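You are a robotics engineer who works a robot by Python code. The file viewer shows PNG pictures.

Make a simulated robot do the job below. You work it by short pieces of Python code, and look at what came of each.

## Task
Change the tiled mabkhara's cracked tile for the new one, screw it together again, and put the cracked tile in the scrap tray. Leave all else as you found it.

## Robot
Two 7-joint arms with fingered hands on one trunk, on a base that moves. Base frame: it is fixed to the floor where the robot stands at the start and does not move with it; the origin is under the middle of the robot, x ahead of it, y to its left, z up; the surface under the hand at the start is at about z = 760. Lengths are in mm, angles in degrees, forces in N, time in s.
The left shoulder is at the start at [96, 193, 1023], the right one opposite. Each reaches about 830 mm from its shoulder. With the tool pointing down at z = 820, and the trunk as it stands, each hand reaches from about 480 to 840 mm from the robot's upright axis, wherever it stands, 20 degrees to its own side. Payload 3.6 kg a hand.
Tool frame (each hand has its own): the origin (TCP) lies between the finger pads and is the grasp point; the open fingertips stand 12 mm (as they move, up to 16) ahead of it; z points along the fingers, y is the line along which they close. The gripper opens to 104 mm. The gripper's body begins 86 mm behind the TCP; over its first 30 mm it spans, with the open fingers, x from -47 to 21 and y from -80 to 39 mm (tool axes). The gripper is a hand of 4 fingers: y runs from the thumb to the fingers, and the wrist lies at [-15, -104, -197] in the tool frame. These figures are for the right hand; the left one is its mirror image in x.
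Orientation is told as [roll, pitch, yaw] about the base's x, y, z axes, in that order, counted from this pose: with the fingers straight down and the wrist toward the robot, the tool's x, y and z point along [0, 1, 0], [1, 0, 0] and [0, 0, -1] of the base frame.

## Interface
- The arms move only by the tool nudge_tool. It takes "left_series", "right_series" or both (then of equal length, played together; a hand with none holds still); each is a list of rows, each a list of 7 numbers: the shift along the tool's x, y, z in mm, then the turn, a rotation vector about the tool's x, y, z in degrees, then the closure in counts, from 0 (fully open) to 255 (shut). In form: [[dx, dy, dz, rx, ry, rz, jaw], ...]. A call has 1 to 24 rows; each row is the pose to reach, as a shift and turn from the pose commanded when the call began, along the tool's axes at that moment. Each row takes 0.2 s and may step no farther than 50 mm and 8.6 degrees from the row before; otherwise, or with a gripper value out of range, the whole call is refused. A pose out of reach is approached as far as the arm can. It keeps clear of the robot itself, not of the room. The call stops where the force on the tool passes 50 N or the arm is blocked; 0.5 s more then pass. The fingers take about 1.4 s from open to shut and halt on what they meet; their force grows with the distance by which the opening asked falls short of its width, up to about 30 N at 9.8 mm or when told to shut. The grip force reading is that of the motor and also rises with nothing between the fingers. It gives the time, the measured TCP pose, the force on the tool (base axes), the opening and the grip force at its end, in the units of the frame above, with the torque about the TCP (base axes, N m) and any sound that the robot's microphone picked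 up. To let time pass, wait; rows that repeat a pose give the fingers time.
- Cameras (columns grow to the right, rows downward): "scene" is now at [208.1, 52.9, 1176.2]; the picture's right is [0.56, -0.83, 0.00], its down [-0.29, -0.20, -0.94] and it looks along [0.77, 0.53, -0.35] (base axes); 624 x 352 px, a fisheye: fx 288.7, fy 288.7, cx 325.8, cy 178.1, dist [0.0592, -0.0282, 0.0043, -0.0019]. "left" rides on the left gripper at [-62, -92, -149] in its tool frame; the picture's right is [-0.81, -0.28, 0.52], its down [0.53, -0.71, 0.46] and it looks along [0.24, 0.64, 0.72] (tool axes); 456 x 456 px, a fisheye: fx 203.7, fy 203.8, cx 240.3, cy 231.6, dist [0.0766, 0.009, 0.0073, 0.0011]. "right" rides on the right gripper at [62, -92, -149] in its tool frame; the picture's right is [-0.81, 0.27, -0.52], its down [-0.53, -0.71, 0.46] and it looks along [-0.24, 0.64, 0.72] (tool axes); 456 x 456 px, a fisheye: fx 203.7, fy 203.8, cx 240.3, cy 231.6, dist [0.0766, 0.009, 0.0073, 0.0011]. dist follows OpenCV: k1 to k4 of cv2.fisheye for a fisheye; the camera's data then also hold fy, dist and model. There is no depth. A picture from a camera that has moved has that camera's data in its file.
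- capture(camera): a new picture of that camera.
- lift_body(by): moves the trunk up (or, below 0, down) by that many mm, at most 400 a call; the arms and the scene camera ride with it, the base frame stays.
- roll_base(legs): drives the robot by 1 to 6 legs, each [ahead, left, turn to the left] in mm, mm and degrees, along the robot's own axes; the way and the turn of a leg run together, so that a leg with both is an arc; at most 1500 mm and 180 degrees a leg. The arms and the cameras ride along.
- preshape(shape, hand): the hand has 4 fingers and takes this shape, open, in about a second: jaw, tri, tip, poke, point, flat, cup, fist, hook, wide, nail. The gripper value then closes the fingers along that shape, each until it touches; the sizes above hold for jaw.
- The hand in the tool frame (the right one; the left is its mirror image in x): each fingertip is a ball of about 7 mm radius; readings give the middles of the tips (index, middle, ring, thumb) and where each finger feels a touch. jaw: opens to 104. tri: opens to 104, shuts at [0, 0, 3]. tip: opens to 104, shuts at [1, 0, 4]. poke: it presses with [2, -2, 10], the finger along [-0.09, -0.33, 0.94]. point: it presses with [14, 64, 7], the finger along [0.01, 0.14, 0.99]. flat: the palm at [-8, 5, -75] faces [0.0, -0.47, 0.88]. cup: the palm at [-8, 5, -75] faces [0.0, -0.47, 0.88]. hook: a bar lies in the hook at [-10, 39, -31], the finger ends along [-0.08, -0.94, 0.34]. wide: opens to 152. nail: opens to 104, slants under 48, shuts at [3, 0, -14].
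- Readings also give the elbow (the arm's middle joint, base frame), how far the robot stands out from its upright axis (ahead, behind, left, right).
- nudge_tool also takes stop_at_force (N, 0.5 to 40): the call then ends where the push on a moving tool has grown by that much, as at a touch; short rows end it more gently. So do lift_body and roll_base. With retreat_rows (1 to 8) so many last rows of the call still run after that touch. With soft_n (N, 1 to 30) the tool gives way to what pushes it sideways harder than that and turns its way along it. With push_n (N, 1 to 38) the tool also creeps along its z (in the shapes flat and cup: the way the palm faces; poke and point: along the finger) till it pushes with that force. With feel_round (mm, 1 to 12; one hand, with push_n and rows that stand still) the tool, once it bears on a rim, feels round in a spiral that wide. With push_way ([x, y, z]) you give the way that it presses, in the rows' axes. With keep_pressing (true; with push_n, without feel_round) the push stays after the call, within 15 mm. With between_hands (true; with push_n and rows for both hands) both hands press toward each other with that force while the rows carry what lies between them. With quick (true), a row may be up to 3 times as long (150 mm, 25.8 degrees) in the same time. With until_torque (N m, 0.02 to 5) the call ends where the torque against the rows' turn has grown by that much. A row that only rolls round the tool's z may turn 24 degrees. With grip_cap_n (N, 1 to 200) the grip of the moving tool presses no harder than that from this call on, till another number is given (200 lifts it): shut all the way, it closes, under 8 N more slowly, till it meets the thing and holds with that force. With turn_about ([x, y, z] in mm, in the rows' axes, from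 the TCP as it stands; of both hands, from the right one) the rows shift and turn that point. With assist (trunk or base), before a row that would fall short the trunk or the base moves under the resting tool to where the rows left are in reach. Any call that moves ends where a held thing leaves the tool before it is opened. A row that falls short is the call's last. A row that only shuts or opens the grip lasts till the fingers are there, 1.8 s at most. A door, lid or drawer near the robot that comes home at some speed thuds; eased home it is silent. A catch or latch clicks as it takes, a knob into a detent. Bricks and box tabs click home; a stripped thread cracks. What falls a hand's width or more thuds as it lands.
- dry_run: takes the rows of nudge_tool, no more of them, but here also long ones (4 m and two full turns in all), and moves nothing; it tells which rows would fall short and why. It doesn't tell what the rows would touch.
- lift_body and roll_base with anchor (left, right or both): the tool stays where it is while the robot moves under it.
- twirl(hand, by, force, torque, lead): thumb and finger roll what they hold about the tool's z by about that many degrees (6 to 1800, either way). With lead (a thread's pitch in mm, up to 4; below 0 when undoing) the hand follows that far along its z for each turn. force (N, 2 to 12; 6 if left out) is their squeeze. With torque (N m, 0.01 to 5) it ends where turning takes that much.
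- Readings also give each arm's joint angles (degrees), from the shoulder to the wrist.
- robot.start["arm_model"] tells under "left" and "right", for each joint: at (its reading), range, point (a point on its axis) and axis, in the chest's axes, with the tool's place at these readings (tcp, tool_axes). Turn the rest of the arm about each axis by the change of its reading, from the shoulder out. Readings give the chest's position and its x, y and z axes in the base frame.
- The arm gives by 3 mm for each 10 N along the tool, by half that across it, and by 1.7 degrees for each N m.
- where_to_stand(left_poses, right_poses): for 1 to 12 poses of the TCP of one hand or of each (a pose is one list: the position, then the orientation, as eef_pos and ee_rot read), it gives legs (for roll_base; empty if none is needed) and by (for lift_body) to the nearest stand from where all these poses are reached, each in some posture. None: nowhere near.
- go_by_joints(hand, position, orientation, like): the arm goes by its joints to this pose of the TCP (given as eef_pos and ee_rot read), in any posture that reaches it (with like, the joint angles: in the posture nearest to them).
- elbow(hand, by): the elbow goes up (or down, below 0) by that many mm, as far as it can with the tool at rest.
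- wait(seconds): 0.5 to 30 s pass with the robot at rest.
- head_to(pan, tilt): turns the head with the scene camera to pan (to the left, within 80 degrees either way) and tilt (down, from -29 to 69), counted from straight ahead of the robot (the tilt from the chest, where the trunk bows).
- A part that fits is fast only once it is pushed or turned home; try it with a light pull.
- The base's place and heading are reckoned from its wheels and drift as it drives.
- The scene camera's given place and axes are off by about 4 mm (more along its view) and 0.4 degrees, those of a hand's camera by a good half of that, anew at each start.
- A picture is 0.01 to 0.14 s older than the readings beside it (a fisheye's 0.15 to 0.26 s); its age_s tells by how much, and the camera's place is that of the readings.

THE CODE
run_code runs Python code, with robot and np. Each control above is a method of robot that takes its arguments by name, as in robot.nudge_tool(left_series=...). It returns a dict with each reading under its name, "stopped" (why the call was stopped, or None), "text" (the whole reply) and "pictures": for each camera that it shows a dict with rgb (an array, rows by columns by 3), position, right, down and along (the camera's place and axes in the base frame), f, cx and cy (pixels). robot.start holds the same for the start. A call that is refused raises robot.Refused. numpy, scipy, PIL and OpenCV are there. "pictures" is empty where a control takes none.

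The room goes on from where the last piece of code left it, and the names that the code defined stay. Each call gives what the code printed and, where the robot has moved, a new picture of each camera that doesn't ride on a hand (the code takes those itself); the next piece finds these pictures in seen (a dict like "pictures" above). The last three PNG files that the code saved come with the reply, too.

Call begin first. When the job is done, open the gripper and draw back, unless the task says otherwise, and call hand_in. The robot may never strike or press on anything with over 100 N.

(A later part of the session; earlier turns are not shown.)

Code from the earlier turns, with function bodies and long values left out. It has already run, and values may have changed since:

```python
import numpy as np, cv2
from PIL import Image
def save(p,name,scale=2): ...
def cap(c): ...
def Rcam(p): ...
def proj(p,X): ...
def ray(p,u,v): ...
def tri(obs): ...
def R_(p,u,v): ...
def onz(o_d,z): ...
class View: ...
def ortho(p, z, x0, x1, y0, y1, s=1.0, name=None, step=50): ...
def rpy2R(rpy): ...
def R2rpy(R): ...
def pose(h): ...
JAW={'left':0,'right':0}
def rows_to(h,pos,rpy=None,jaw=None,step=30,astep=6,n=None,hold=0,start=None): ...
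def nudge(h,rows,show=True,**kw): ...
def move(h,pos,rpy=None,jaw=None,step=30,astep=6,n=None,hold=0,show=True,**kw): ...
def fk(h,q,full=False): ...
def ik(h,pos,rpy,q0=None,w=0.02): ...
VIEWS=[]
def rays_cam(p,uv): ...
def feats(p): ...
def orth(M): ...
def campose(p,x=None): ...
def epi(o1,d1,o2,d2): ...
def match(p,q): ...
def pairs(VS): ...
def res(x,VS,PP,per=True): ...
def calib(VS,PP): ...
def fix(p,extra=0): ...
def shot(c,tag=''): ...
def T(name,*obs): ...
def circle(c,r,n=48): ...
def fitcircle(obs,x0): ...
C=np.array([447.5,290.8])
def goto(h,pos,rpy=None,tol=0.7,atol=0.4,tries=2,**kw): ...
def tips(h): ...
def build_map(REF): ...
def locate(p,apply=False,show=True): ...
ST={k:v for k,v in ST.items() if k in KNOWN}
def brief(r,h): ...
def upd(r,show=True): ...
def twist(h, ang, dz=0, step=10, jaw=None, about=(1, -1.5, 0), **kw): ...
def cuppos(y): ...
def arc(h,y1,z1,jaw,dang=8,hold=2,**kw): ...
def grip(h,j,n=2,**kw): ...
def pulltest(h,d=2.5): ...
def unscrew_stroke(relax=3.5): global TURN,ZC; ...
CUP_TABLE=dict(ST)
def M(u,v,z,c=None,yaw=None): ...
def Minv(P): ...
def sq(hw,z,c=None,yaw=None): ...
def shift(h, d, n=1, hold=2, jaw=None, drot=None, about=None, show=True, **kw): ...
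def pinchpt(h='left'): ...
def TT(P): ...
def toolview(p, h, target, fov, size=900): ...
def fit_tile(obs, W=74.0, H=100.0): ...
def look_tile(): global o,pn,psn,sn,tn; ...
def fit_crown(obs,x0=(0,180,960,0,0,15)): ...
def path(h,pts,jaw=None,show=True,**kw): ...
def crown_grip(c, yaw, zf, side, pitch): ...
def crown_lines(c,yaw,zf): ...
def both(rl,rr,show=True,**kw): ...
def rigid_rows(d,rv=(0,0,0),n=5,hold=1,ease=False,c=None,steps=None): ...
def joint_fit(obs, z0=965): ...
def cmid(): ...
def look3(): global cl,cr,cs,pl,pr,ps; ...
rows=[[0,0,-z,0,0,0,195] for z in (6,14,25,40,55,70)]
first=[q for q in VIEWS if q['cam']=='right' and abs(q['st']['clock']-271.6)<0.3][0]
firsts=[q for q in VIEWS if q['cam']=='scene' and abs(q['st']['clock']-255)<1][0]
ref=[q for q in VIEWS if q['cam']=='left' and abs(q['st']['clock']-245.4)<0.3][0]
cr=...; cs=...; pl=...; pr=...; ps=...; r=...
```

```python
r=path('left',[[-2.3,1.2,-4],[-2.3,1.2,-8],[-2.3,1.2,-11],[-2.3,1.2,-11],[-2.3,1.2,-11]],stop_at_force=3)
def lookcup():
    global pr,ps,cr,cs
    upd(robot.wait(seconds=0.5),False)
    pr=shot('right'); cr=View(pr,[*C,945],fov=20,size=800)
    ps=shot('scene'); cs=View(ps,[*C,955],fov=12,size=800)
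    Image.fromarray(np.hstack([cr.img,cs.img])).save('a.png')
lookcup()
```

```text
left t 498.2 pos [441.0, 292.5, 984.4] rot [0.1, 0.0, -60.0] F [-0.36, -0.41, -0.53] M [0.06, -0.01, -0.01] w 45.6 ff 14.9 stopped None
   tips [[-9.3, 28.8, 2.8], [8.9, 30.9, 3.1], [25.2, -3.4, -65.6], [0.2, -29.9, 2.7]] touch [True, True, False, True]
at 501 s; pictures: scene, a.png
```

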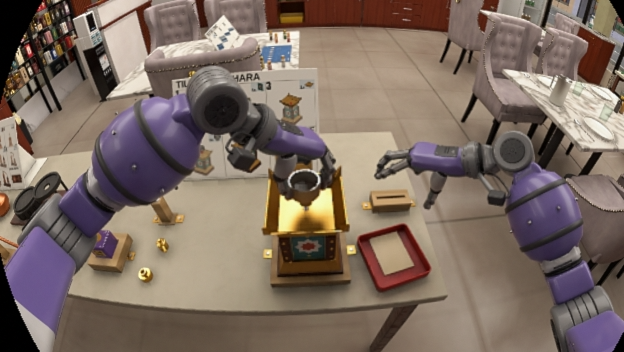

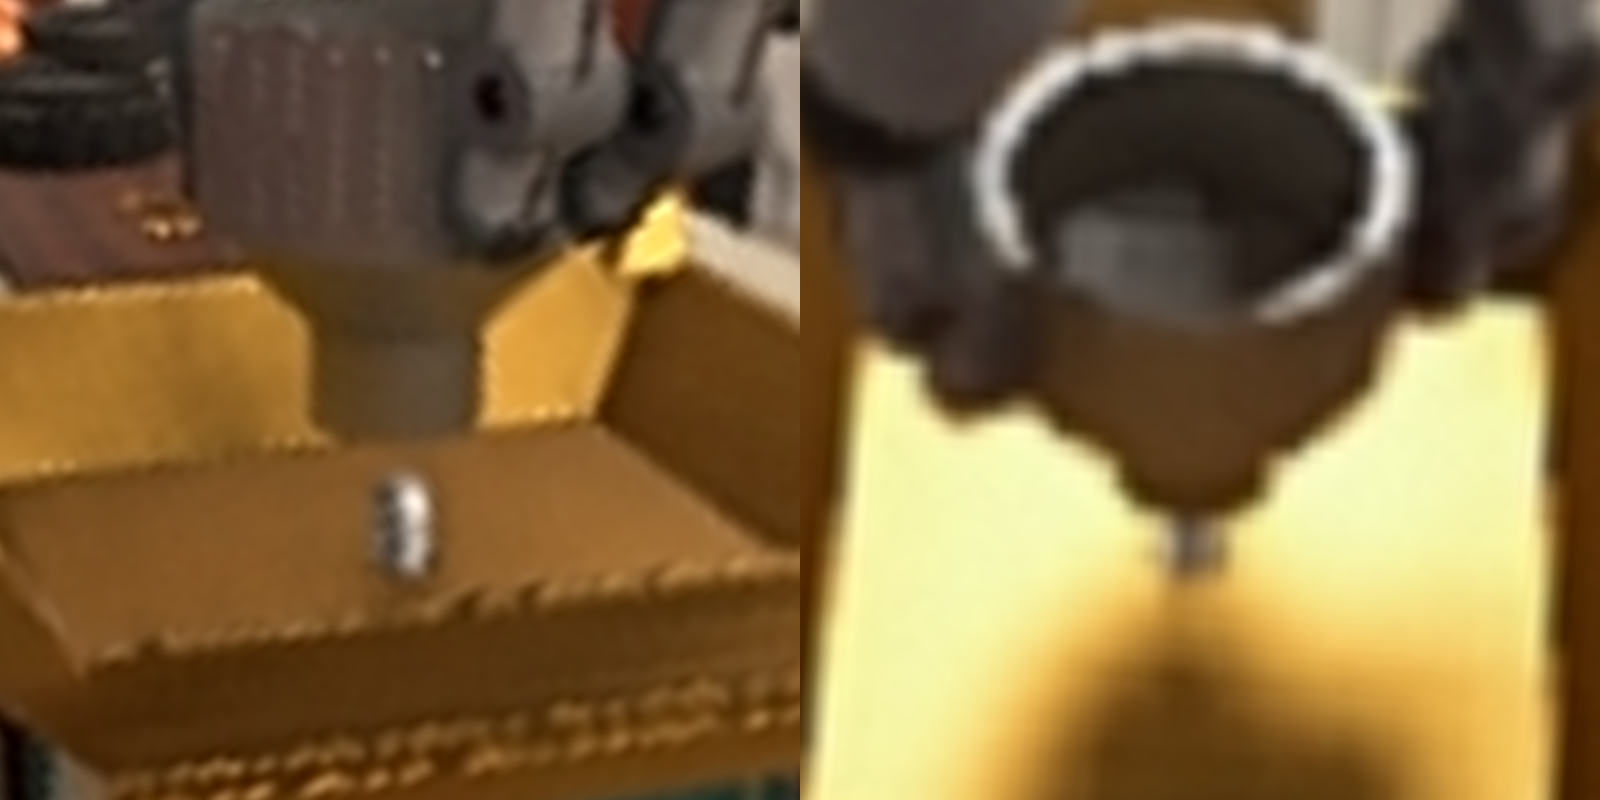

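```python
r=path('left',[[1.0,0.4,-1],[1.0,0.4,-2]]+[[1.0,0.4,-2-1.2*i] for i in range(1,18)],stop_at_force=2.5)
lookcup(); brief(ST,'left')
```

```text
left t 506.2 pos [443.3, 291.2, 967.1] rot [0.1, 0.0, -60.0] F [-1.4, 0.6, -0.4] M [0.01, 0.04, 0.03] w 44.7 ff 15.2 stopped stopped in row 16 (left hand): the force on the tool changed by as much as was asked; the commanded pose now lies on the row's line, as far along as the tool got
   tips [[-8.8, 29.1, 4.0], [8.9, 30.9, 3.1], [25.2, -3.4, -65.6], [0.2, -29.9, 2.7]] touch [True, True, False, True]
   extra {'stopped in row 16 (left hand)': "the force on the tool changed by as much as was asked; the commanded pose now lies on the row's line, as far along as the tool got"}
left t 507.0 pos [443.1, 291.0, 967.1] rot [0.2, 0.2, -60.1] F [-0.45, 1.57, 0.24] M [0.0, 0.01, -0.01] w 44.8 ff 15.0 stopped None
   tips [[-7.5, 29.0, 4.8], [8.9, 30.9, 3.1], [25.2, -3.4, -65.6], [0.2, -29.9, 2.7]] touch [True, True, False, True]
at 508 s; pictures: scene, a.png
```

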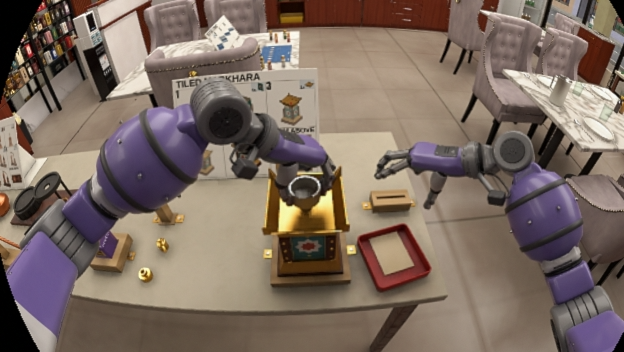

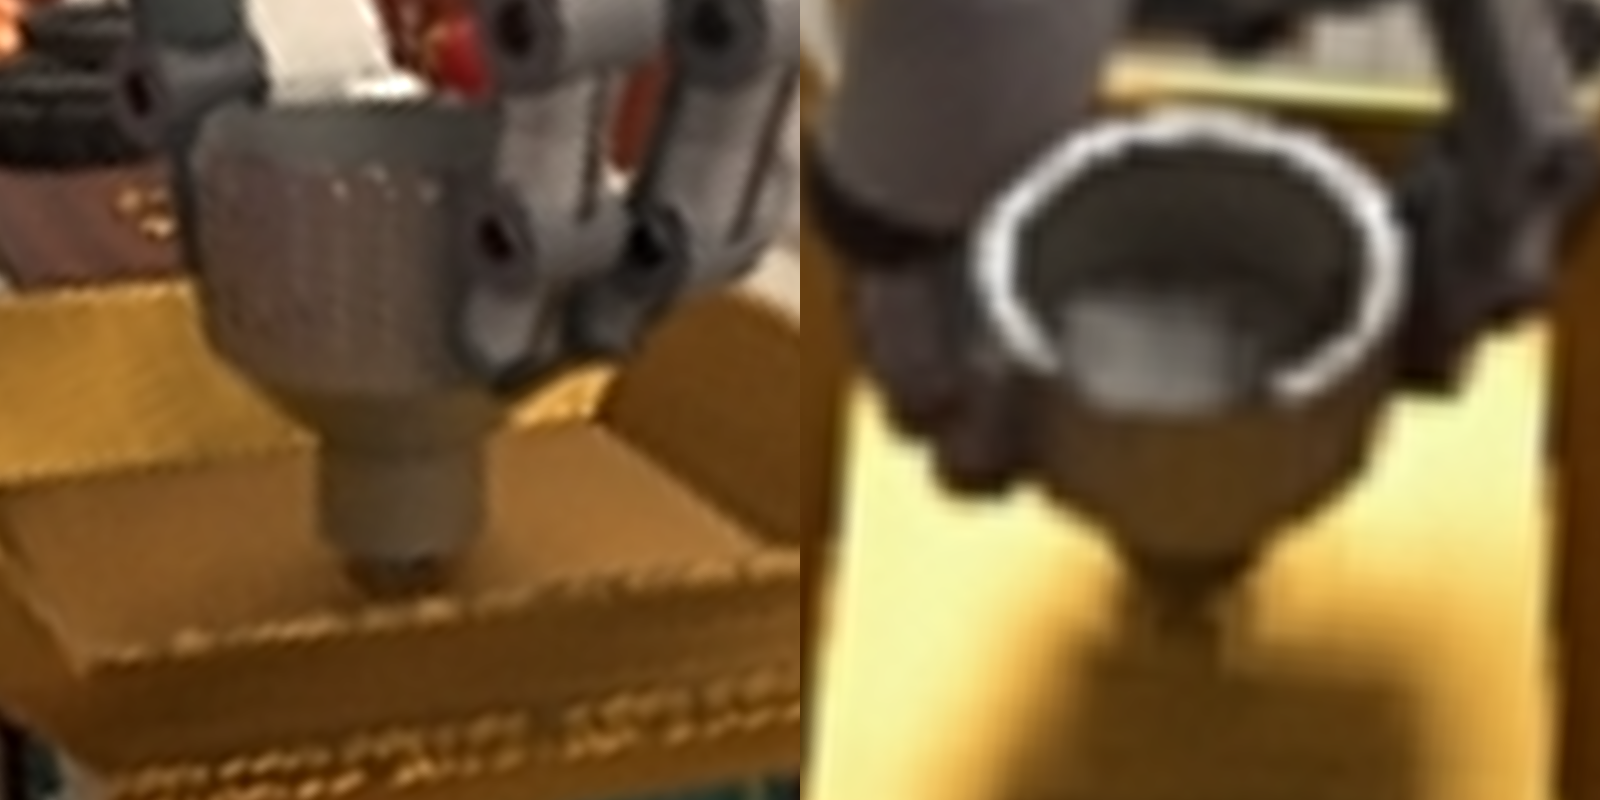

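```python
def arc2(ang,drift,dz=0,about=(0.5,0.8,0),dang=7,hold=2,**kw):
    # ang>0 anticlockwise; drift: base-frame shift of the axis reading over the stroke
    P,Rr=pose('left'); n=int(np.ceil(abs(ang)/dang)); j=JAW['left']
    d=Rr.T@np.array([drift[0],drift[1],dz])
    rows=[[*map(float,d*i/n),0,0,-ang*i/n,j] for i in range(1,n+1)]
    return nudge('left',rows+[rows[-1]]*hold,turn_about=list(about),**kw)
r=arc2(70,(2.1,0.3),push_n=2)
r=arc2(-120,(-2.6,0.5),push_n=3,until_torque=0.35)
TURN_IN=120
z0=r['left_eef_pos'][2]
pr=shot('right'); a=View(pr,[*C,945],fov=20,size=800).img
r=nudge('left',[[0,0,-1.*i,0,0,0,160] for i in range(1,6)]+[[0,0,-5,0,0,0,160]]*3,stop_at_force=9)
pr=shot('right'); b=View(pr,[*C,945],fov=20,size=800).img
Image.fromarray(np.hstack([a,b])).save('a.png')
```

```text
left t 513.4 pos [446.1, 285.5, 969.1] rot [-0.5, -0.5, 9.5] F [3.74, -7.93, 3.24] M [0.0, -0.05, -0.24] w 39.5 ff 2.5 stopped None
   tips [[-8.2, 24.4, 3.5], [7.5, 31.9, 4.4], [25.2, -3.4, -65.6], [-2.4, -24.0, 3.1]] touch [False, True, False, True]
left t 518.2 pos [439.3, 294.8, 966.4] rot [-0.6, 0.4, -109.8] F [-9.1, 7.7, 2.95] M [-0.02, 0.01, 0.09] w 41.1 ff 5.4 stopped None
   tips [[-8.0, 24.0, 3.9], [7.6, 29.3, 4.1], [25.2, -3.4, -65.6], [-4.7, -30.0, 3.3]] touch [False, True, False, True]
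left t 521.3 pos [439.8, 294.7, 969.0] rot [-0.7, 0.3, -109.9] F [-6.79, 5.6, -3.71] M [-0.05, 0.02, 0.07] w 40.5 ff 7.7 stopped None
   tips [[-8.0, 24.0, 3.9], [7.0, 29.1, 3.5], [25.0, -4.6, -65.5], [-2.5, -28.8, 2.9]] touch [False, True, False, True]
at 522 s; pictures: scene, a.png
```

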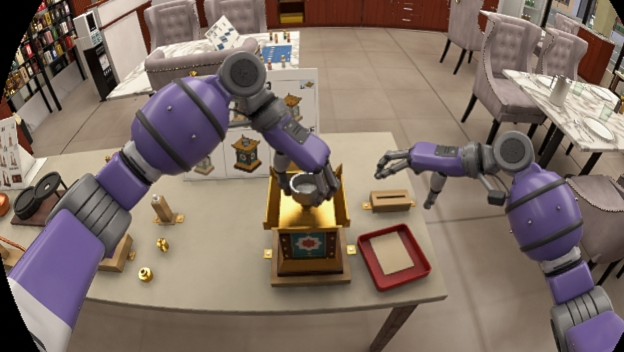

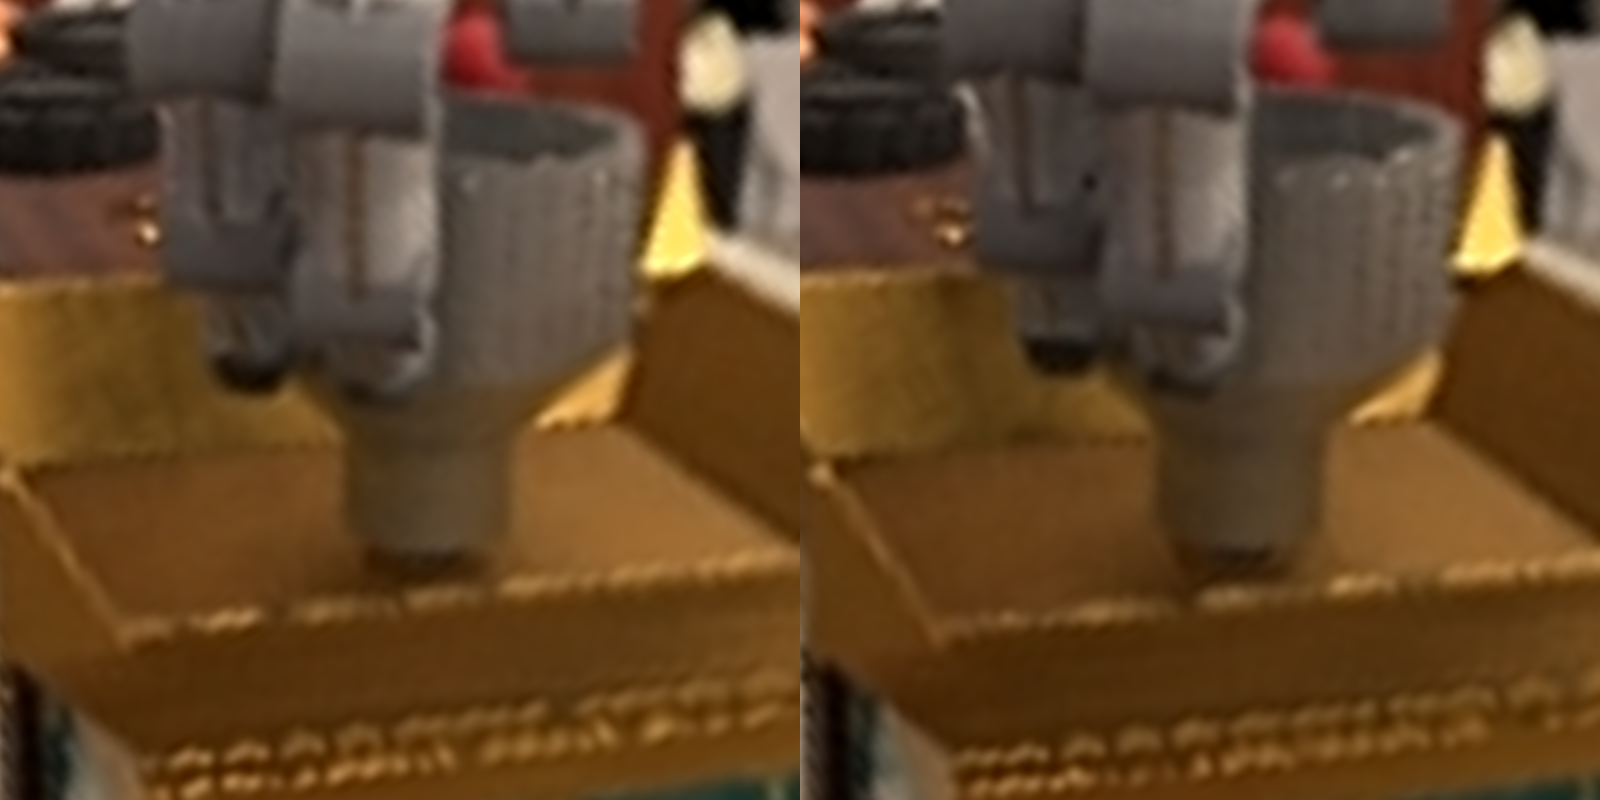

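```python
r=path('left',[[1.5,-1.5,-3],[3,-3,-4],[3,-3,-4],[3,-3,-4]])
r=grip('left',80,3)
upd(robot.wait(seconds=0.5),False)
pr2=shot('right'); ps2=shot('scene'); locate(ps2,True)
before=[q for q in VIEWS if q['cam']=='right' and abs(q['st']['clock']-507.0)<0.3][0]
Image.fromarray(np.hstack([View(q,px=tuple(proj(before,[*C,890])[0]),fov=48,size=800,up=(0,0,1)).img for q in (before,pr2)])).save('a.png')
Image.fromarray(np.hstack([View(ps,[*C,900],fov=24,size=800).img,View(ps2,[*C,900],fov=24,size=800).img])).save('b.png')
print(before['position'],pr2['position'])
```

```text
left t 525.0 pos [441.8, 293.1, 970.6] rot [-0.6, 0.2, -110.0] F [-10.17, 7.96, 3.38] M [-0.04, 0.05, 0.11] w 42.5 ff 11.4 stopped None
   tips [[-8.6, 25.0, 2.6], [8.5, 30.4, 4.2], [25.0, -4.6, -65.5], [-1.5, -31.2, 2.3]] touch [True, True, False, True]
left t 527.5 pos [442.0, 290.7, 968.9] rot [-0.6, 0.2, -110.0] F [-2.22, 1.5, 0.13] M [-0.01, 0.01, 0.0] w 69.8 ff 0.1 stopped None
scene n 208 inl 148 near 49 med 0.31 dpos [-0.1 -0.7  0.3] drot [-0.02, -0.01, -0.07] true-read TCP None
[ 370.4    6.2 1039.7] [ 371.4    6.1 1038.4]
at 530 s; pictures: scene, a.png, b.png
```

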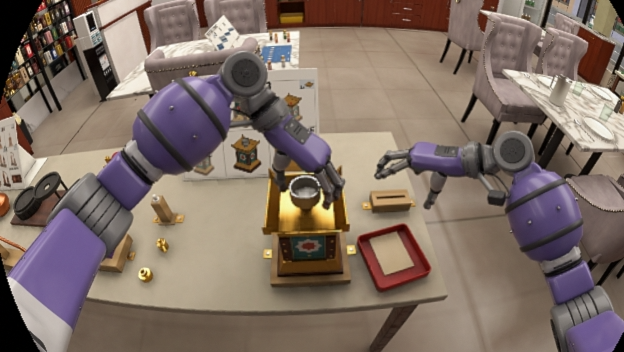

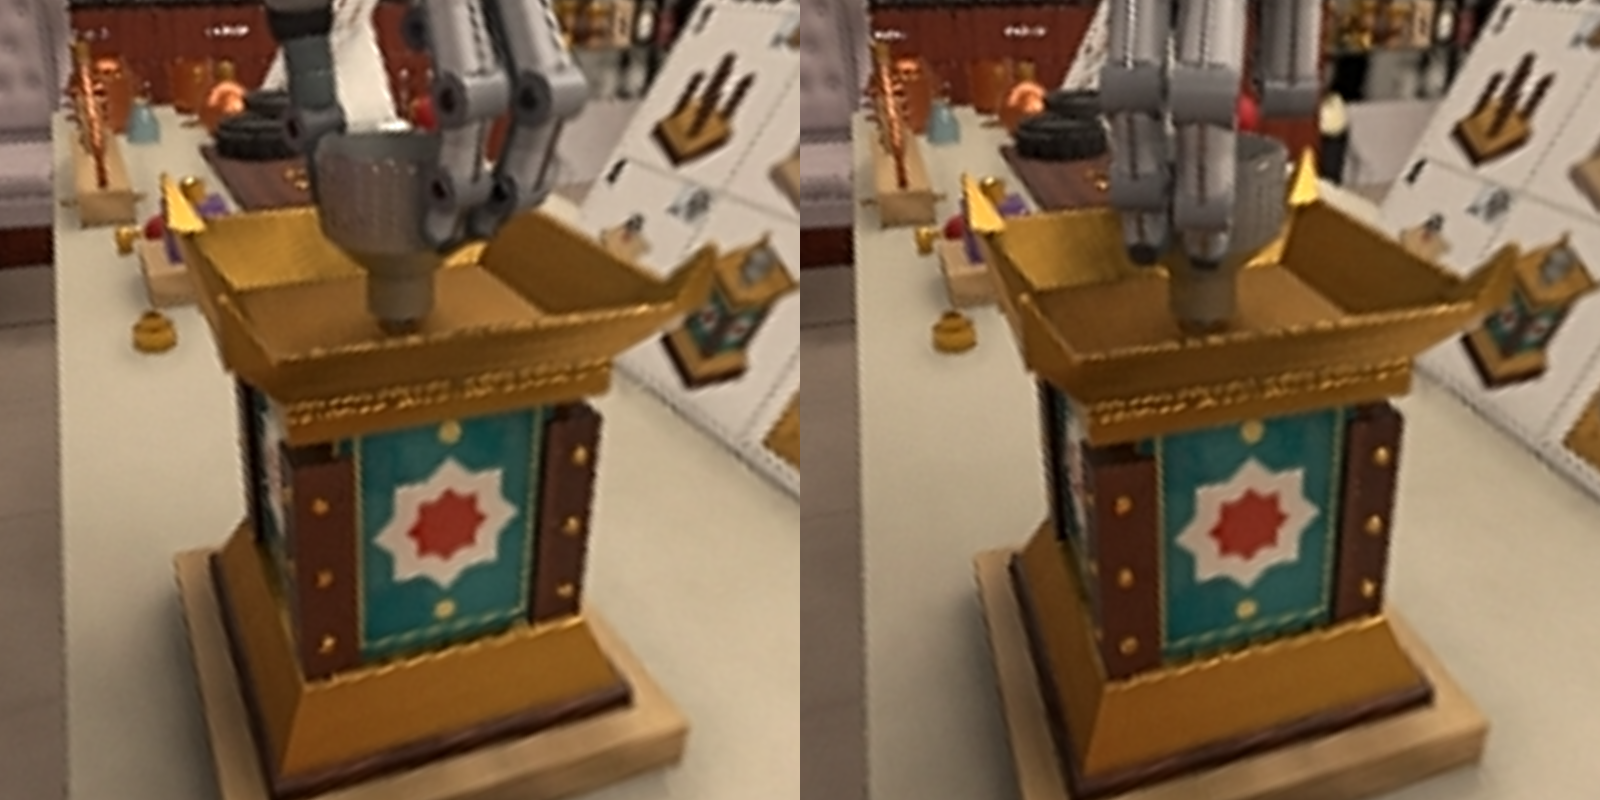

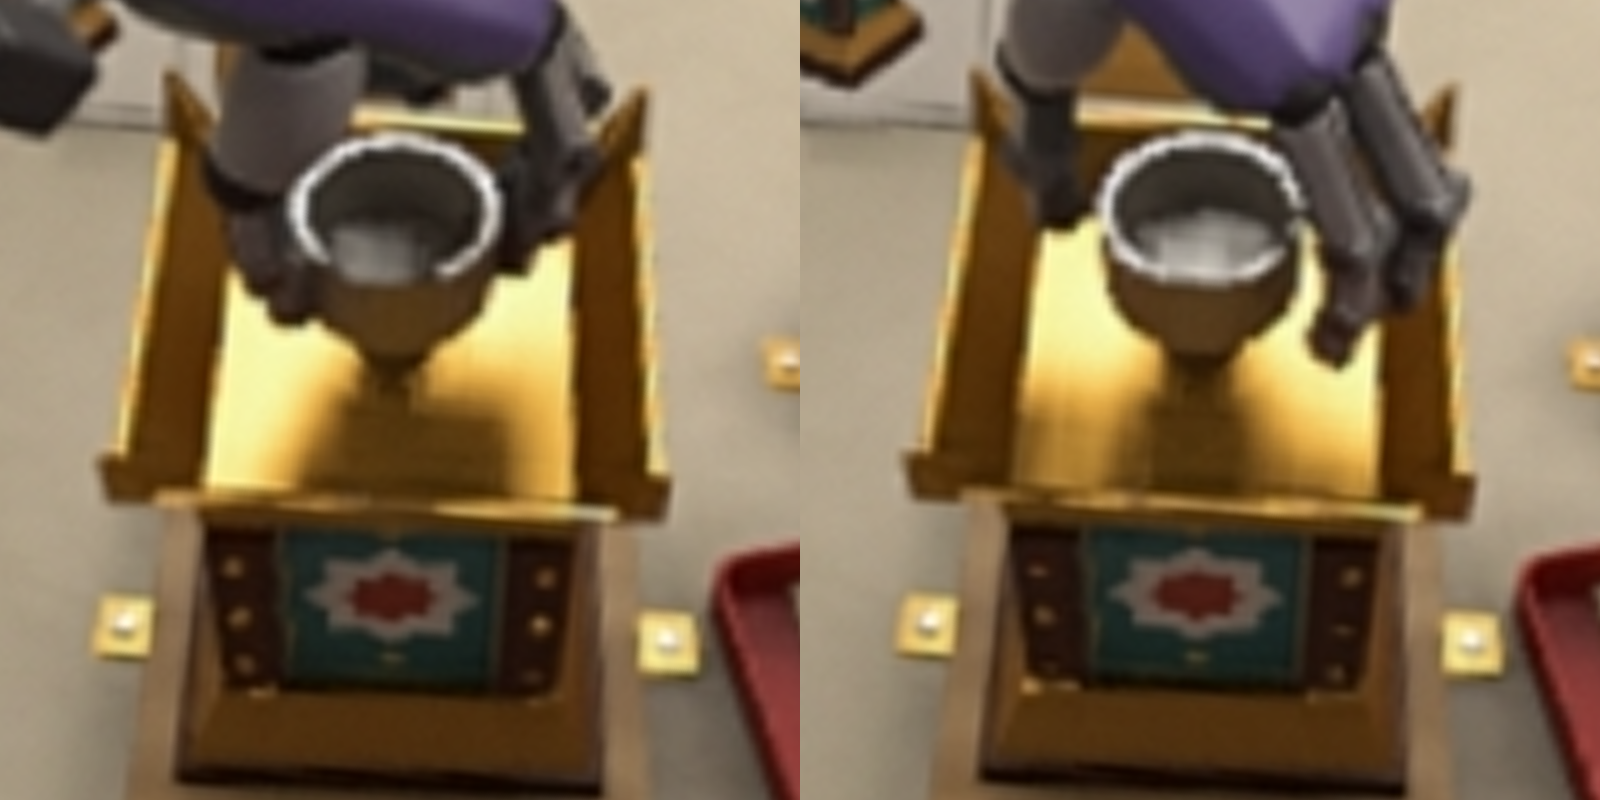

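```python
ZC=967.0
r=arc('left',10,ZC,80)
pl=shot('left')
r=grip('left',160,4,grip_cap_n=18)
for y in (-20,-60):
    r=arc('left',y,ZC-1.5,160,dang=6,until_torque=0.3)
    if r['stopped'] or np.hypot(*r.get('left_mean force',r['left_wrist_force'])[:2])>6: break
pr=shot('right'); View(pr,[*C,945],fov=20,size=800).save('a.png')
```

```text
left t 535.1 pos [451.6, 289.3, 967.6] rot [-0.6, -0.8, 10.2] F [-0.18, 0.11, -0.38] M [-0.01, -0.04, 0.02] w 69.8 ff 0.1 stopped None
left t 538.0 pos [450.4, 288.9, 967.5] rot [-0.5, -0.6, 9.7] F [-2.03, -0.42, -0.11] M [0.0, 0.01, -0.01] w 43.5 ff 13.0 stopped None
   tips [[-8.8, 24.8, 3.8], [9.2, 28.2, 3.9], [24.5, -4.9, -65.1], [-0.5, -34.6, 2.6]] touch [True, True, False, True]
left t 539.9 pos [448.8, 288.7, 965.2] rot [0.1, -0.3, -19.8] F [-0.62, -4.7, 3.73] M [0.0, -0.04, 0.04] w 43.5 ff 15.1 stopped None
   tips [[-9.1, 26.4, 2.8], [9.2, 28.2, 3.9], [25.7, -5.1, -65.0], [-1.9, -33.7, 3.2]] touch [True, True, False, True]
left t 542.1 pos [444.1, 290.5, 965.8] rot [-0.6, -0.3, -60.2] F [-0.39, -6.52, 1.67] M [-0.05, -0.05, 0.04] w 43.5 ff 14.9 stopped None
   tips [[-9.1, 26.9, 3.8], [9.1, 30.3, 4.2], [25.7, -5.1, -65.0], [1.0, -33.0, 2.8]] touch [True, True, False, True]
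at 543 s; pictures: scene, a.png
```

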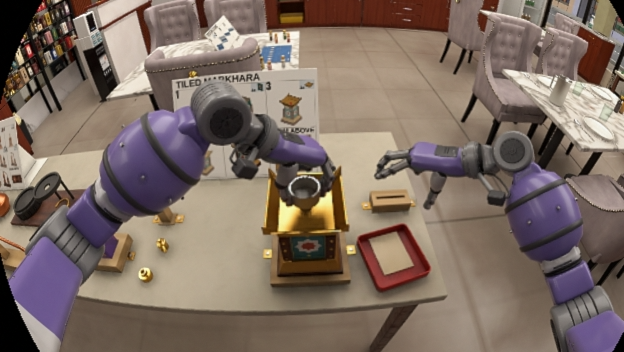

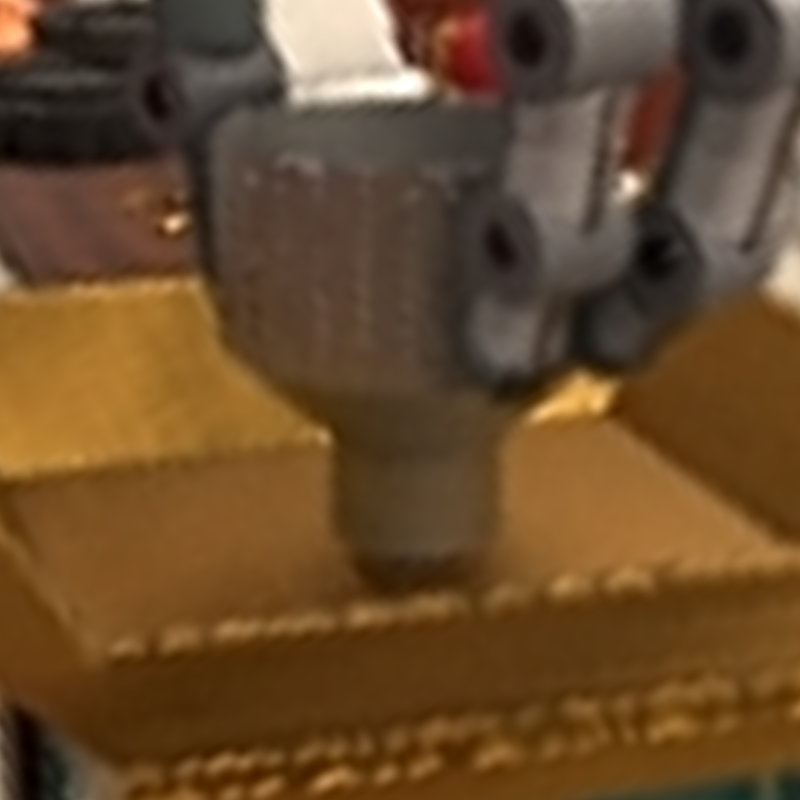

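```python
def Fm(r): return np.array(r.get('left_mean force',r['left_wrist_force']))
def cw_part(ang,r,fz=2.0,tq=0.3,dang=7,show=True):
    y0=ST['left_ee_rot'][2]; F=Fm(r)
    d=cuppos(y0-ang)-cuppos(y0)+np.clip(0.33*F[:2],-2.5,2.5); dz=-1.25*ang/360+np.clip(0.3*(F[2]-fz),-1.5,1.5)
    return arc2(-ang,d,dz,about=(0,0,0),dang=dang,until_torque=tq,show=show)
r=cw_part(50,r); TURN_IN=120
r0=r
r=nudge('left',[[0,0,-1.*i,0,0,0,160] for i in range(1,7)]+[[0,0,-6,0,0,0,160]]*3,stop_at_force=9)
pr=shot('right'); View(pr,[*C,945],fov=20,size=800).save('a.png')
```

```text
left t 547.0 pos [442.6, 291.1, 965.8] rot [-0.4, -0.5, -109.9] F [-1.94, 0.99, 3.59] M [0.03, 0.04, 0.04] w 43.5 ff 15.8 stopped None
   tips [[-8.9, 25.7, 4.2], [9.3, 29.0, 3.8], [25.7, -5.1, -65.0], [-0.2, -33.1, 3.7]] touch [True, True, False, True]
left t 549.3 pos [441.6, 291.1, 966.1] rot [-0.7, -0.3, -109.8] F [-2.34, 1.0, -5.62] M [-0.01, 0.02, 0.06] w 43.2 ff 13.4 stopped None
   tips [[-8.9, 25.7, 4.2], [8.2, 29.4, 4.7], [25.7, -5.1, -65.0], [-0.2, -33.1, 3.7]] touch [True, True, False, True]
at 550 s; pictures: scene, a.png
```

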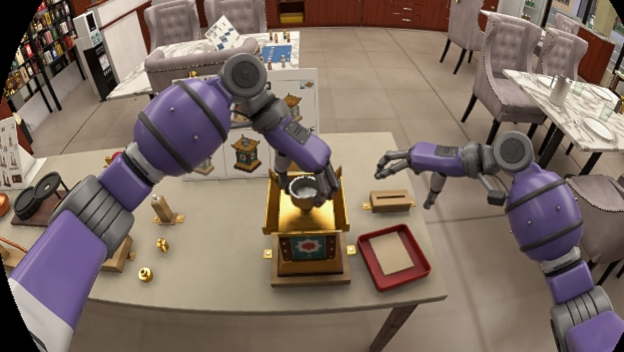

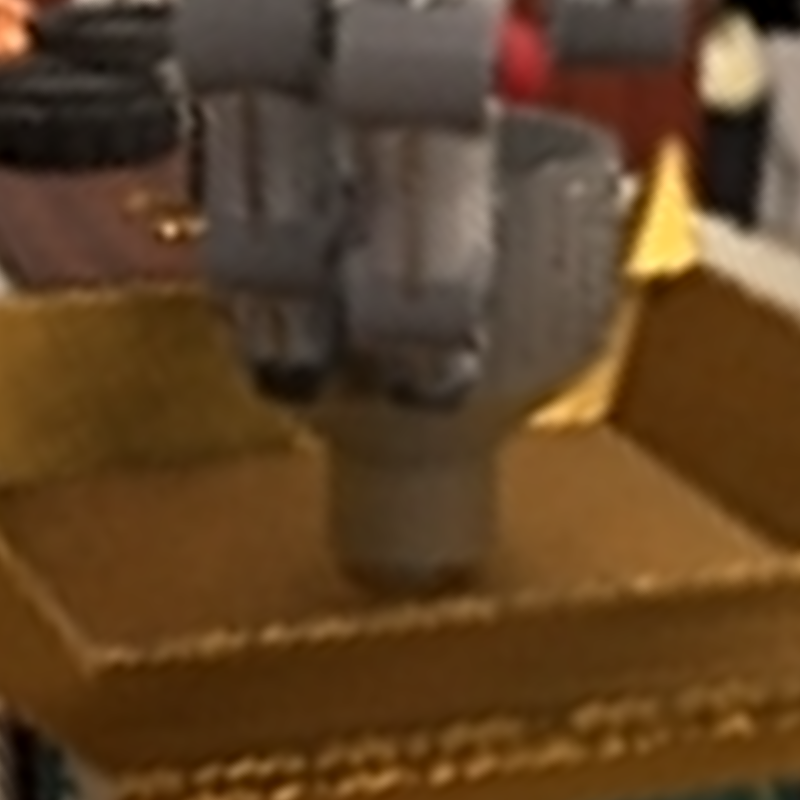

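```python
def cuppos(y):
    return np.array([np.interp(y,[-120,-60,20],[442.4,444.2,448.2]),np.interp(y,[-120,-60,20],[291.2,289.8,289.8])])
def screw_stroke(relax=0,tq=0.25,cap=20):
    global ZC,TURN_IN
    if relax: nudge('left',[[0,0,relax,0,0,0,160]]*2,show=False)
    grip('left',80,3,show=False)
    arc('left',10,ZC,80,show=False)
    e=np.r_[cuppos(10),ZC]-pose('left')[0]
    if np.linalg.norm(e[:2])>1.3: shift('left',e*0.7,hold=1,show=False)
    r=grip('left',160,4,grip_cap_n=cap,show=False); log=[]
    for k in range(3):
        y0=ST['left_ee_rot'][2]; r=cw_part(40,r,fz=1.0,tq=tq,show=False); TURN_IN+=y0-r['left_ee_rot'][2]
        log.append((Fm(r).round(1).tolist(),r['left_moment'][2],r['left_finger_force']))
        if r['stopped'] or r['left_moment'][2]>0.2 or r['left_finger_force']<7: print(log); brief(r,'left'); return r,True
    ZC-=0.42; print(round(TURN_IN),log,r['left_eef_pos']); return r,False
ZC=966.0
r,st_=screw_stroke(relax=4)
for k in range(4):
    if st_: break
    r,st_=screw_stroke()
print(ST['left_joint angles'])
pr=shot('right'); View(pr,[*C,945],fov=20,size=800).save('a.png')
```

```text
240 [([-0.2, 0.7, 0.2], 0.04, 13.6), ([-0.4, 2.4, 0.2], 0.01, 15.0), ([2.6, 3.4, 1.5], 0.08, 16.7)] [443.1, 292.9, 964.7]
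360 [([2.4, -0.5, 0.1], 0.06, 13.8), ([-0.1, 0.7, 1.8], 0.07, 14.7), ([0.9, 0.5, -0.1], 0.05, 13.9)] [443.3, 291.2, 965.0]
480 [([-0.7, -0.4, -0.4], 0.04, 15.7), ([-0.8, 3.0, 2.3], 0.03, 15.9), ([2.2, 2.2, -0.2], 0.06, 14.9)] [443.5, 291.5, 965.4]
600 [([0.4, -1.6, -0.2], 0.02, 14.5), ([-2.2, 0.1, 2.2], 0.0, 13.7), ([-0.4, 2.8, 0.2], -0.04, 13.8)] [443.0, 291.2, 964.2]
720 [([-0.4, -1.1, 0.6], 0.0, 14.3), ([-1.0, 0.8, 0.9], 0.06, 14.3), ([1.9, 3.8, 2.2], 0.05, 14.1)] [442.0, 290.0, 964.8]
[90.5, 28.1, -63.9, 81.3, 100.5, -83.3, -62.8]
at 628 s; pictures: scene, a.png
```

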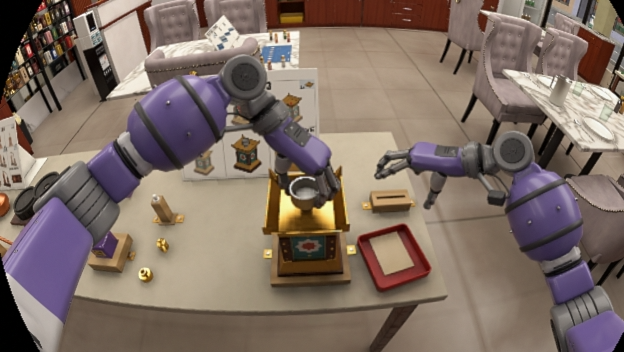

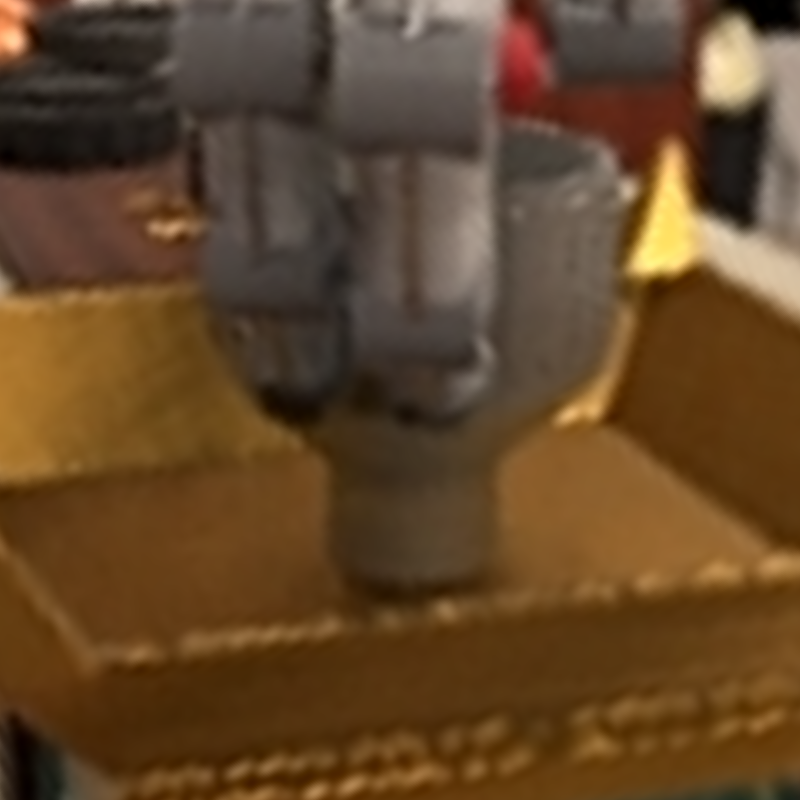

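```python
for k in range(7):
    r,st_=screw_stroke()
    if st_: break
print(TURN_IN,ST['left_joint angles'])
pr=shot('right'); View(pr,[*C,945],fov=20,size=800).save('a.png')
```

```text
840 [([-2.0, -2.3, 0.6], 0.06, 12.7), ([-1.9, 1.8, 0.2], 0.05, 12.2), ([-1.3, 3.4, 1.6], 0.05, 11.9)] [441.6, 292.0, 962.6]
961 [([-0.8, -2.5, -0.4], 0.03, 12.7), ([-3.4, 0.5, -0.3], 0.06, 12.5), ([-0.9, 4.8, 2.6], 0.06, 12.1)] [442.3, 290.3, 962.3]
1080 [([-1.8, -2.3, -0.1], -0.01, 13.5), ([-2.1, 0.5, -0.3], 0.01, 13.2), ([1.4, 3.3, -0.0], 0.06, 13.9)] [442.0, 292.0, 962.7]
1200 [([2.8, -1.9, -0.1], 0.0, 12.4), ([-2.4, 1.9, 0.5], 0.01, 13.0), ([-1.1, 3.2, -0.0], 0.01, 12.5)] [443.1, 290.9, 963.2]
1320 [([2.3, -0.0, 0.3], 0.05, 14.2), ([-1.2, 1.2, 1.0], 0.04, 11.4), ([-0.4, 3.4, 2.2], 0.06, 11.7)] [443.3, 290.9, 961.7]
[([1.5, -0.7, -0.1], 0.09, 14.4), ([-0.7, 1.9, 2.1], 0.26, 14.1)]
left t 720.0 pos [444.1, 288.7, 961.5] rot [0.0, 0.2, -69.9] F [-0.67, 1.94, 2.12] M [0.0, -0.03, 0.26] w 43.1 ff 14.1 stopped None
   tips [[-8.4, 25.5, 4.7], [8.8, 27.2, 4.5], [24.3, -3.2, -66.6], [-2.0, -33.2, 3.0]] touch [True, True, False, True]
1399.7999999999995 [94.4, 39.6, -75.8, 101.6, 83.4, -58.5, -12.2]
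at 721 s; pictures: scene, a.png
```

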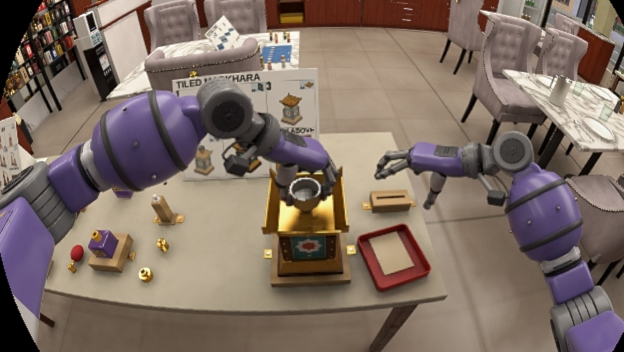

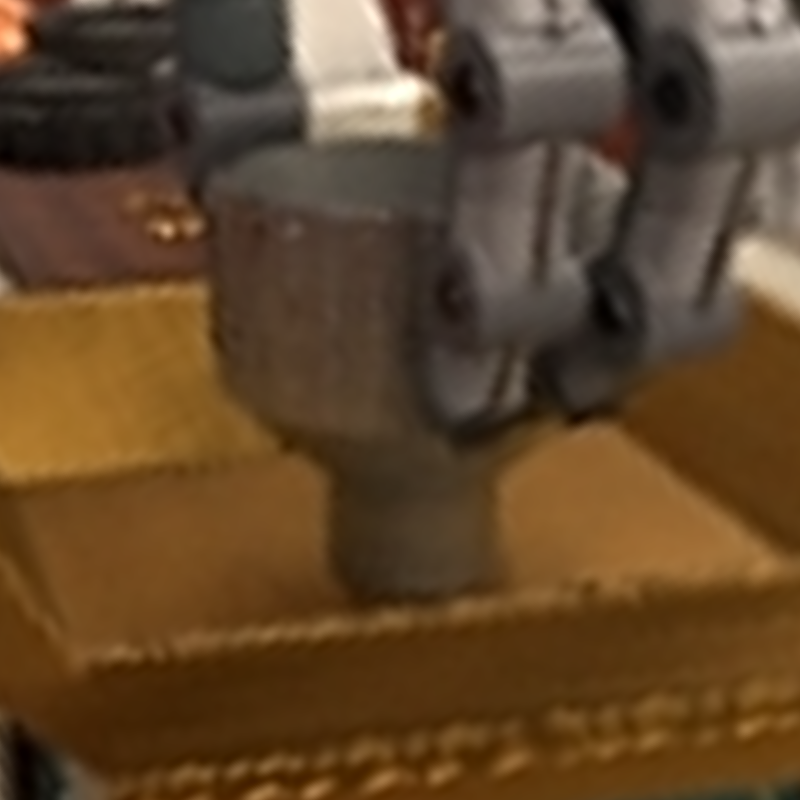

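```python
r=grip('left',190,4,grip_cap_n=27)
for k in range(7):
    r=nudge('left',[[0,0,0,0,0,1.5,190],[0,0,0,0,0,3,190],[0,0,0,0,0,3,190],[0,0,0,0,0,3,190]],turn_about=[0.5,-2,0],until_torque=0.3)
    if r['left_moment'][2]>0.44 or r['stopped'] or r['left_finger_force']<12: break
print([l for l in r['text'].split('\n') if not l.startswith(('left_','right_'))])
pr=shot('right'); View(pr,[*C,945],fov=24,size=800).save('a.png')
```

```text
left t 723.8 pos [443.3, 288.5, 961.5] rot [-0.1, 0.3, -69.9] F [-2.83, 1.87, 2.84] M [0.01, -0.01, 0.25] w 39.1 ff 26.9 stopped None
   tips [[-9.0, 25.1, 3.6], [8.7, 27.5, 3.7], [24.3, -3.2, -66.6], [0.4, -31.4, 2.8]] touch [True, True, False, True]
left t 725.2 pos [443.2, 288.8, 961.5] rot [0.0, 0.1, -72.6] F [-2.95, 1.2, 2.83] M [-0.01, 0.02, 0.28] w 38.8 ff 26.7 stopped None
   tips [[-9.5, 25.8, 3.7], [8.7, 27.5, 3.7], [24.3, -3.2, -66.6], [0.4, -31.4, 2.8]] touch [True, True, False, True]
left t 726.6 pos [443.2, 288.9, 961.5] rot [-0.1, 0.2, -75.4] F [-2.61, 1.19, 3.17] M [0.01, 0.02, 0.24] w 38.7 ff 26.9 stopped None
   tips [[-9.3, 25.0, 4.7], [8.7, 27.5, 3.7], [24.3, -3.2, -66.6], [0.4, -31.4, 2.8]] touch [True, True, False, True]
left t 727.8 pos [443.1, 289.4, 961.7] rot [0.1, 0.3, -78.5] F [-1.14, 2.07, 3.14] M [-0.03, 0.03, 0.33] w 38.7 ff 26.6 stopped None
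   tips [[-9.1, 25.9, 3.9], [8.7, 27.5, 3.7], [24.3, -3.2, -66.6], [-0.6, -32.7, 2.9]] touch [True, True, False, True]
left t 729.0 pos [442.9, 289.5, 961.8] rot [0.1, 0.3, -81.5] F [-0.95, 2.33, 1.75] M [-0.02, 0.04, 0.34] w 38.8 ff 27.1 stopped None
   tips [[-9.1, 25.9, 3.9], [8.7, 27.5, 3.7], [24.3, -3.2, -66.6], [-0.6, -32.7, 2.9]] touch [True, True, False, True]
left t 730.4 pos [443.0, 289.6, 961.8] rot [-0.1, 0.2, -84.5] F [-3.11, 3.54, 1.39] M [0.05, 0.0, 0.38] w 38.7 ff 27.1 stopped None
   tips [[-9.1, 25.9, 3.9], [8.7, 27.5, 3.7], [24.3, -3.2, -66.6], [-0.6, -32.7, 2.9]] touch [True, True, False, True]
left t 731.7 pos [442.7, 289.8, 961.8] rot [-0.3, 0.3, -87.5] F [-2.5, 3.16, 1.17] M [0.01, 0.0, 0.37] w 38.6 ff 26.9 stopped None
   tips [[-9.1, 25.9, 3.9], [8.7, 27.5, 3.7], [24.3, -3.2, -66.6], [-0.6, -32.7, 2.9]] touch [True, True, False, True]
left t 732.8 pos [442.7, 290.1, 962.6] rot [0.0, 0.3, -90.4] F [-3.25, 3.33, 0.89] M [-0.01, -0.03, 0.38] w 38.6 ff 27.0 stopped None
   tips [[-9.1, 25.9, 3.9], [8.7, 27.5, 3.7], [24.3, -3.2, -66.6], [-0.6, -32.7, 2.9]] touch [True, True, False, True]
['clock: 732.8', "left joints allow a turn about the tool's z of: [130.0, -200.0]", 'trunk travel left (down, up): [-449.0, 87.0]', 'robot x, y, heading: [-47.5, 254.3, 0.1]', 'stands out: [587.0, 260.0, 424.0, 440.0]', 'chest position: [-12.2, 252.4, 1228.5]', 'chest axes: [[0.9183, 0.0053, -0.3958], [-0.0059, 1.0, -0.0003], [0.3958, 0.0027, 0.9183]]', 'head pan, tilt: [0.1, 45.0]']
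at 734 s; pictures: scene, a.png
```

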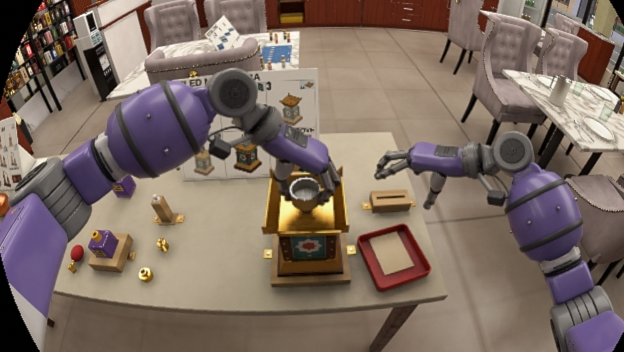

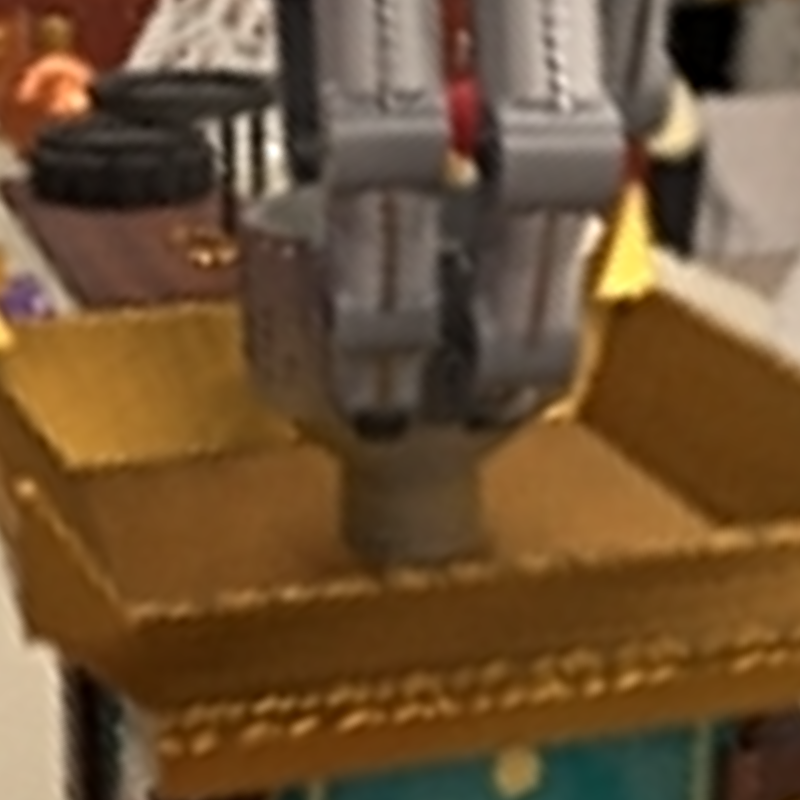

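```python
for k in range(6):
    r=nudge('left',[[0,0,0,0,0,1.5,190],[0,0,0,0,0,3,190],[0,0,0,0,0,3,190],[0,0,0,0,0,3,190]],turn_about=[0.5,-2,0],until_torque=0.2)
    if r['left_moment'][2]>0.48 or r['stopped'] or r['left_finger_force']<12: break
print([l for l in r['text'].split('\n') if not l.startswith(('left_','right_'))][-2:])
pr=shot('right'); View(pr,[*C,900],fov=48,size=800).save('a.png')
```

```text
left t 736.5 pos [442.1, 290.1, 962.0] rot [-0.3, 0.2, -93.6] F [-3.4, 2.79, 1.59] M [-0.07, -0.02, 0.43] w 38.6 ff 26.5 stopped None
   tips [[-9.0, 24.5, 4.3], [8.7, 27.5, 3.7], [24.3, -3.2, -66.6], [-0.3, -32.5, 3.0]] touch [True, True, False, True]
left t 737.7 pos [442.1, 290.3, 962.0] rot [-0.2, 0.2, -96.3] F [-3.19, 3.2, 1.41] M [-0.02, -0.02, 0.41] w 38.3 ff 27.7 stopped None
   tips [[-9.0, 24.5, 4.3], [8.7, 27.5, 3.7], [24.3, -3.2, -66.6], [-0.3, -32.5, 3.0]] touch [True, True, False, True]
left t 738.9 pos [442.2, 290.3, 962.0] rot [-0.2, 0.3, -99.2] F [-2.84, 5.05, 1.72] M [-0.01, 0.01, 0.42] w 38.3 ff 27.2 stopped None
   tips [[-9.0, 24.5, 4.3], [8.7, 27.5, 3.7], [24.3, -3.2, -66.6], [-0.2, -32.7, 3.6]] touch [True, True, False, True]
left t 740.1 pos [442.4, 290.5, 962.0] rot [-0.2, 0.0, -102.4] F [-2.74, 3.01, 1.88] M [0.04, -0.01, 0.47] w 38.6 ff 26.8 stopped None
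   tips [[-8.5, 25.5, 4.3], [8.7, 27.5, 3.7], [24.3, -3.2, -66.6], [-0.6, -31.7, 3.3]] touch [True, True, False, True]
left t 741.3 pos [442.3, 290.6, 961.9] rot [-0.3, 0.2, -105.0] F [-0.93, 2.86, 3.59] M [0.0, -0.03, 0.49] w 38.6 ff 26.9 stopped None
   tips [[-8.5, 25.5, 4.3], [8.7, 27.5, 3.7], [24.3, -3.2, -66.6], [-1.1, -33.5, 3.5]] touch [True, True, False, True]
['chest axes: [[0.9177, 0.0053, -0.3973], [-0.0059, 1.0, -0.0003], [0.3973, 0.0026, 0.9177]]', 'head pan, tilt: [0.1, 45.0]']
at 742 s; pictures: scene, a.png
```

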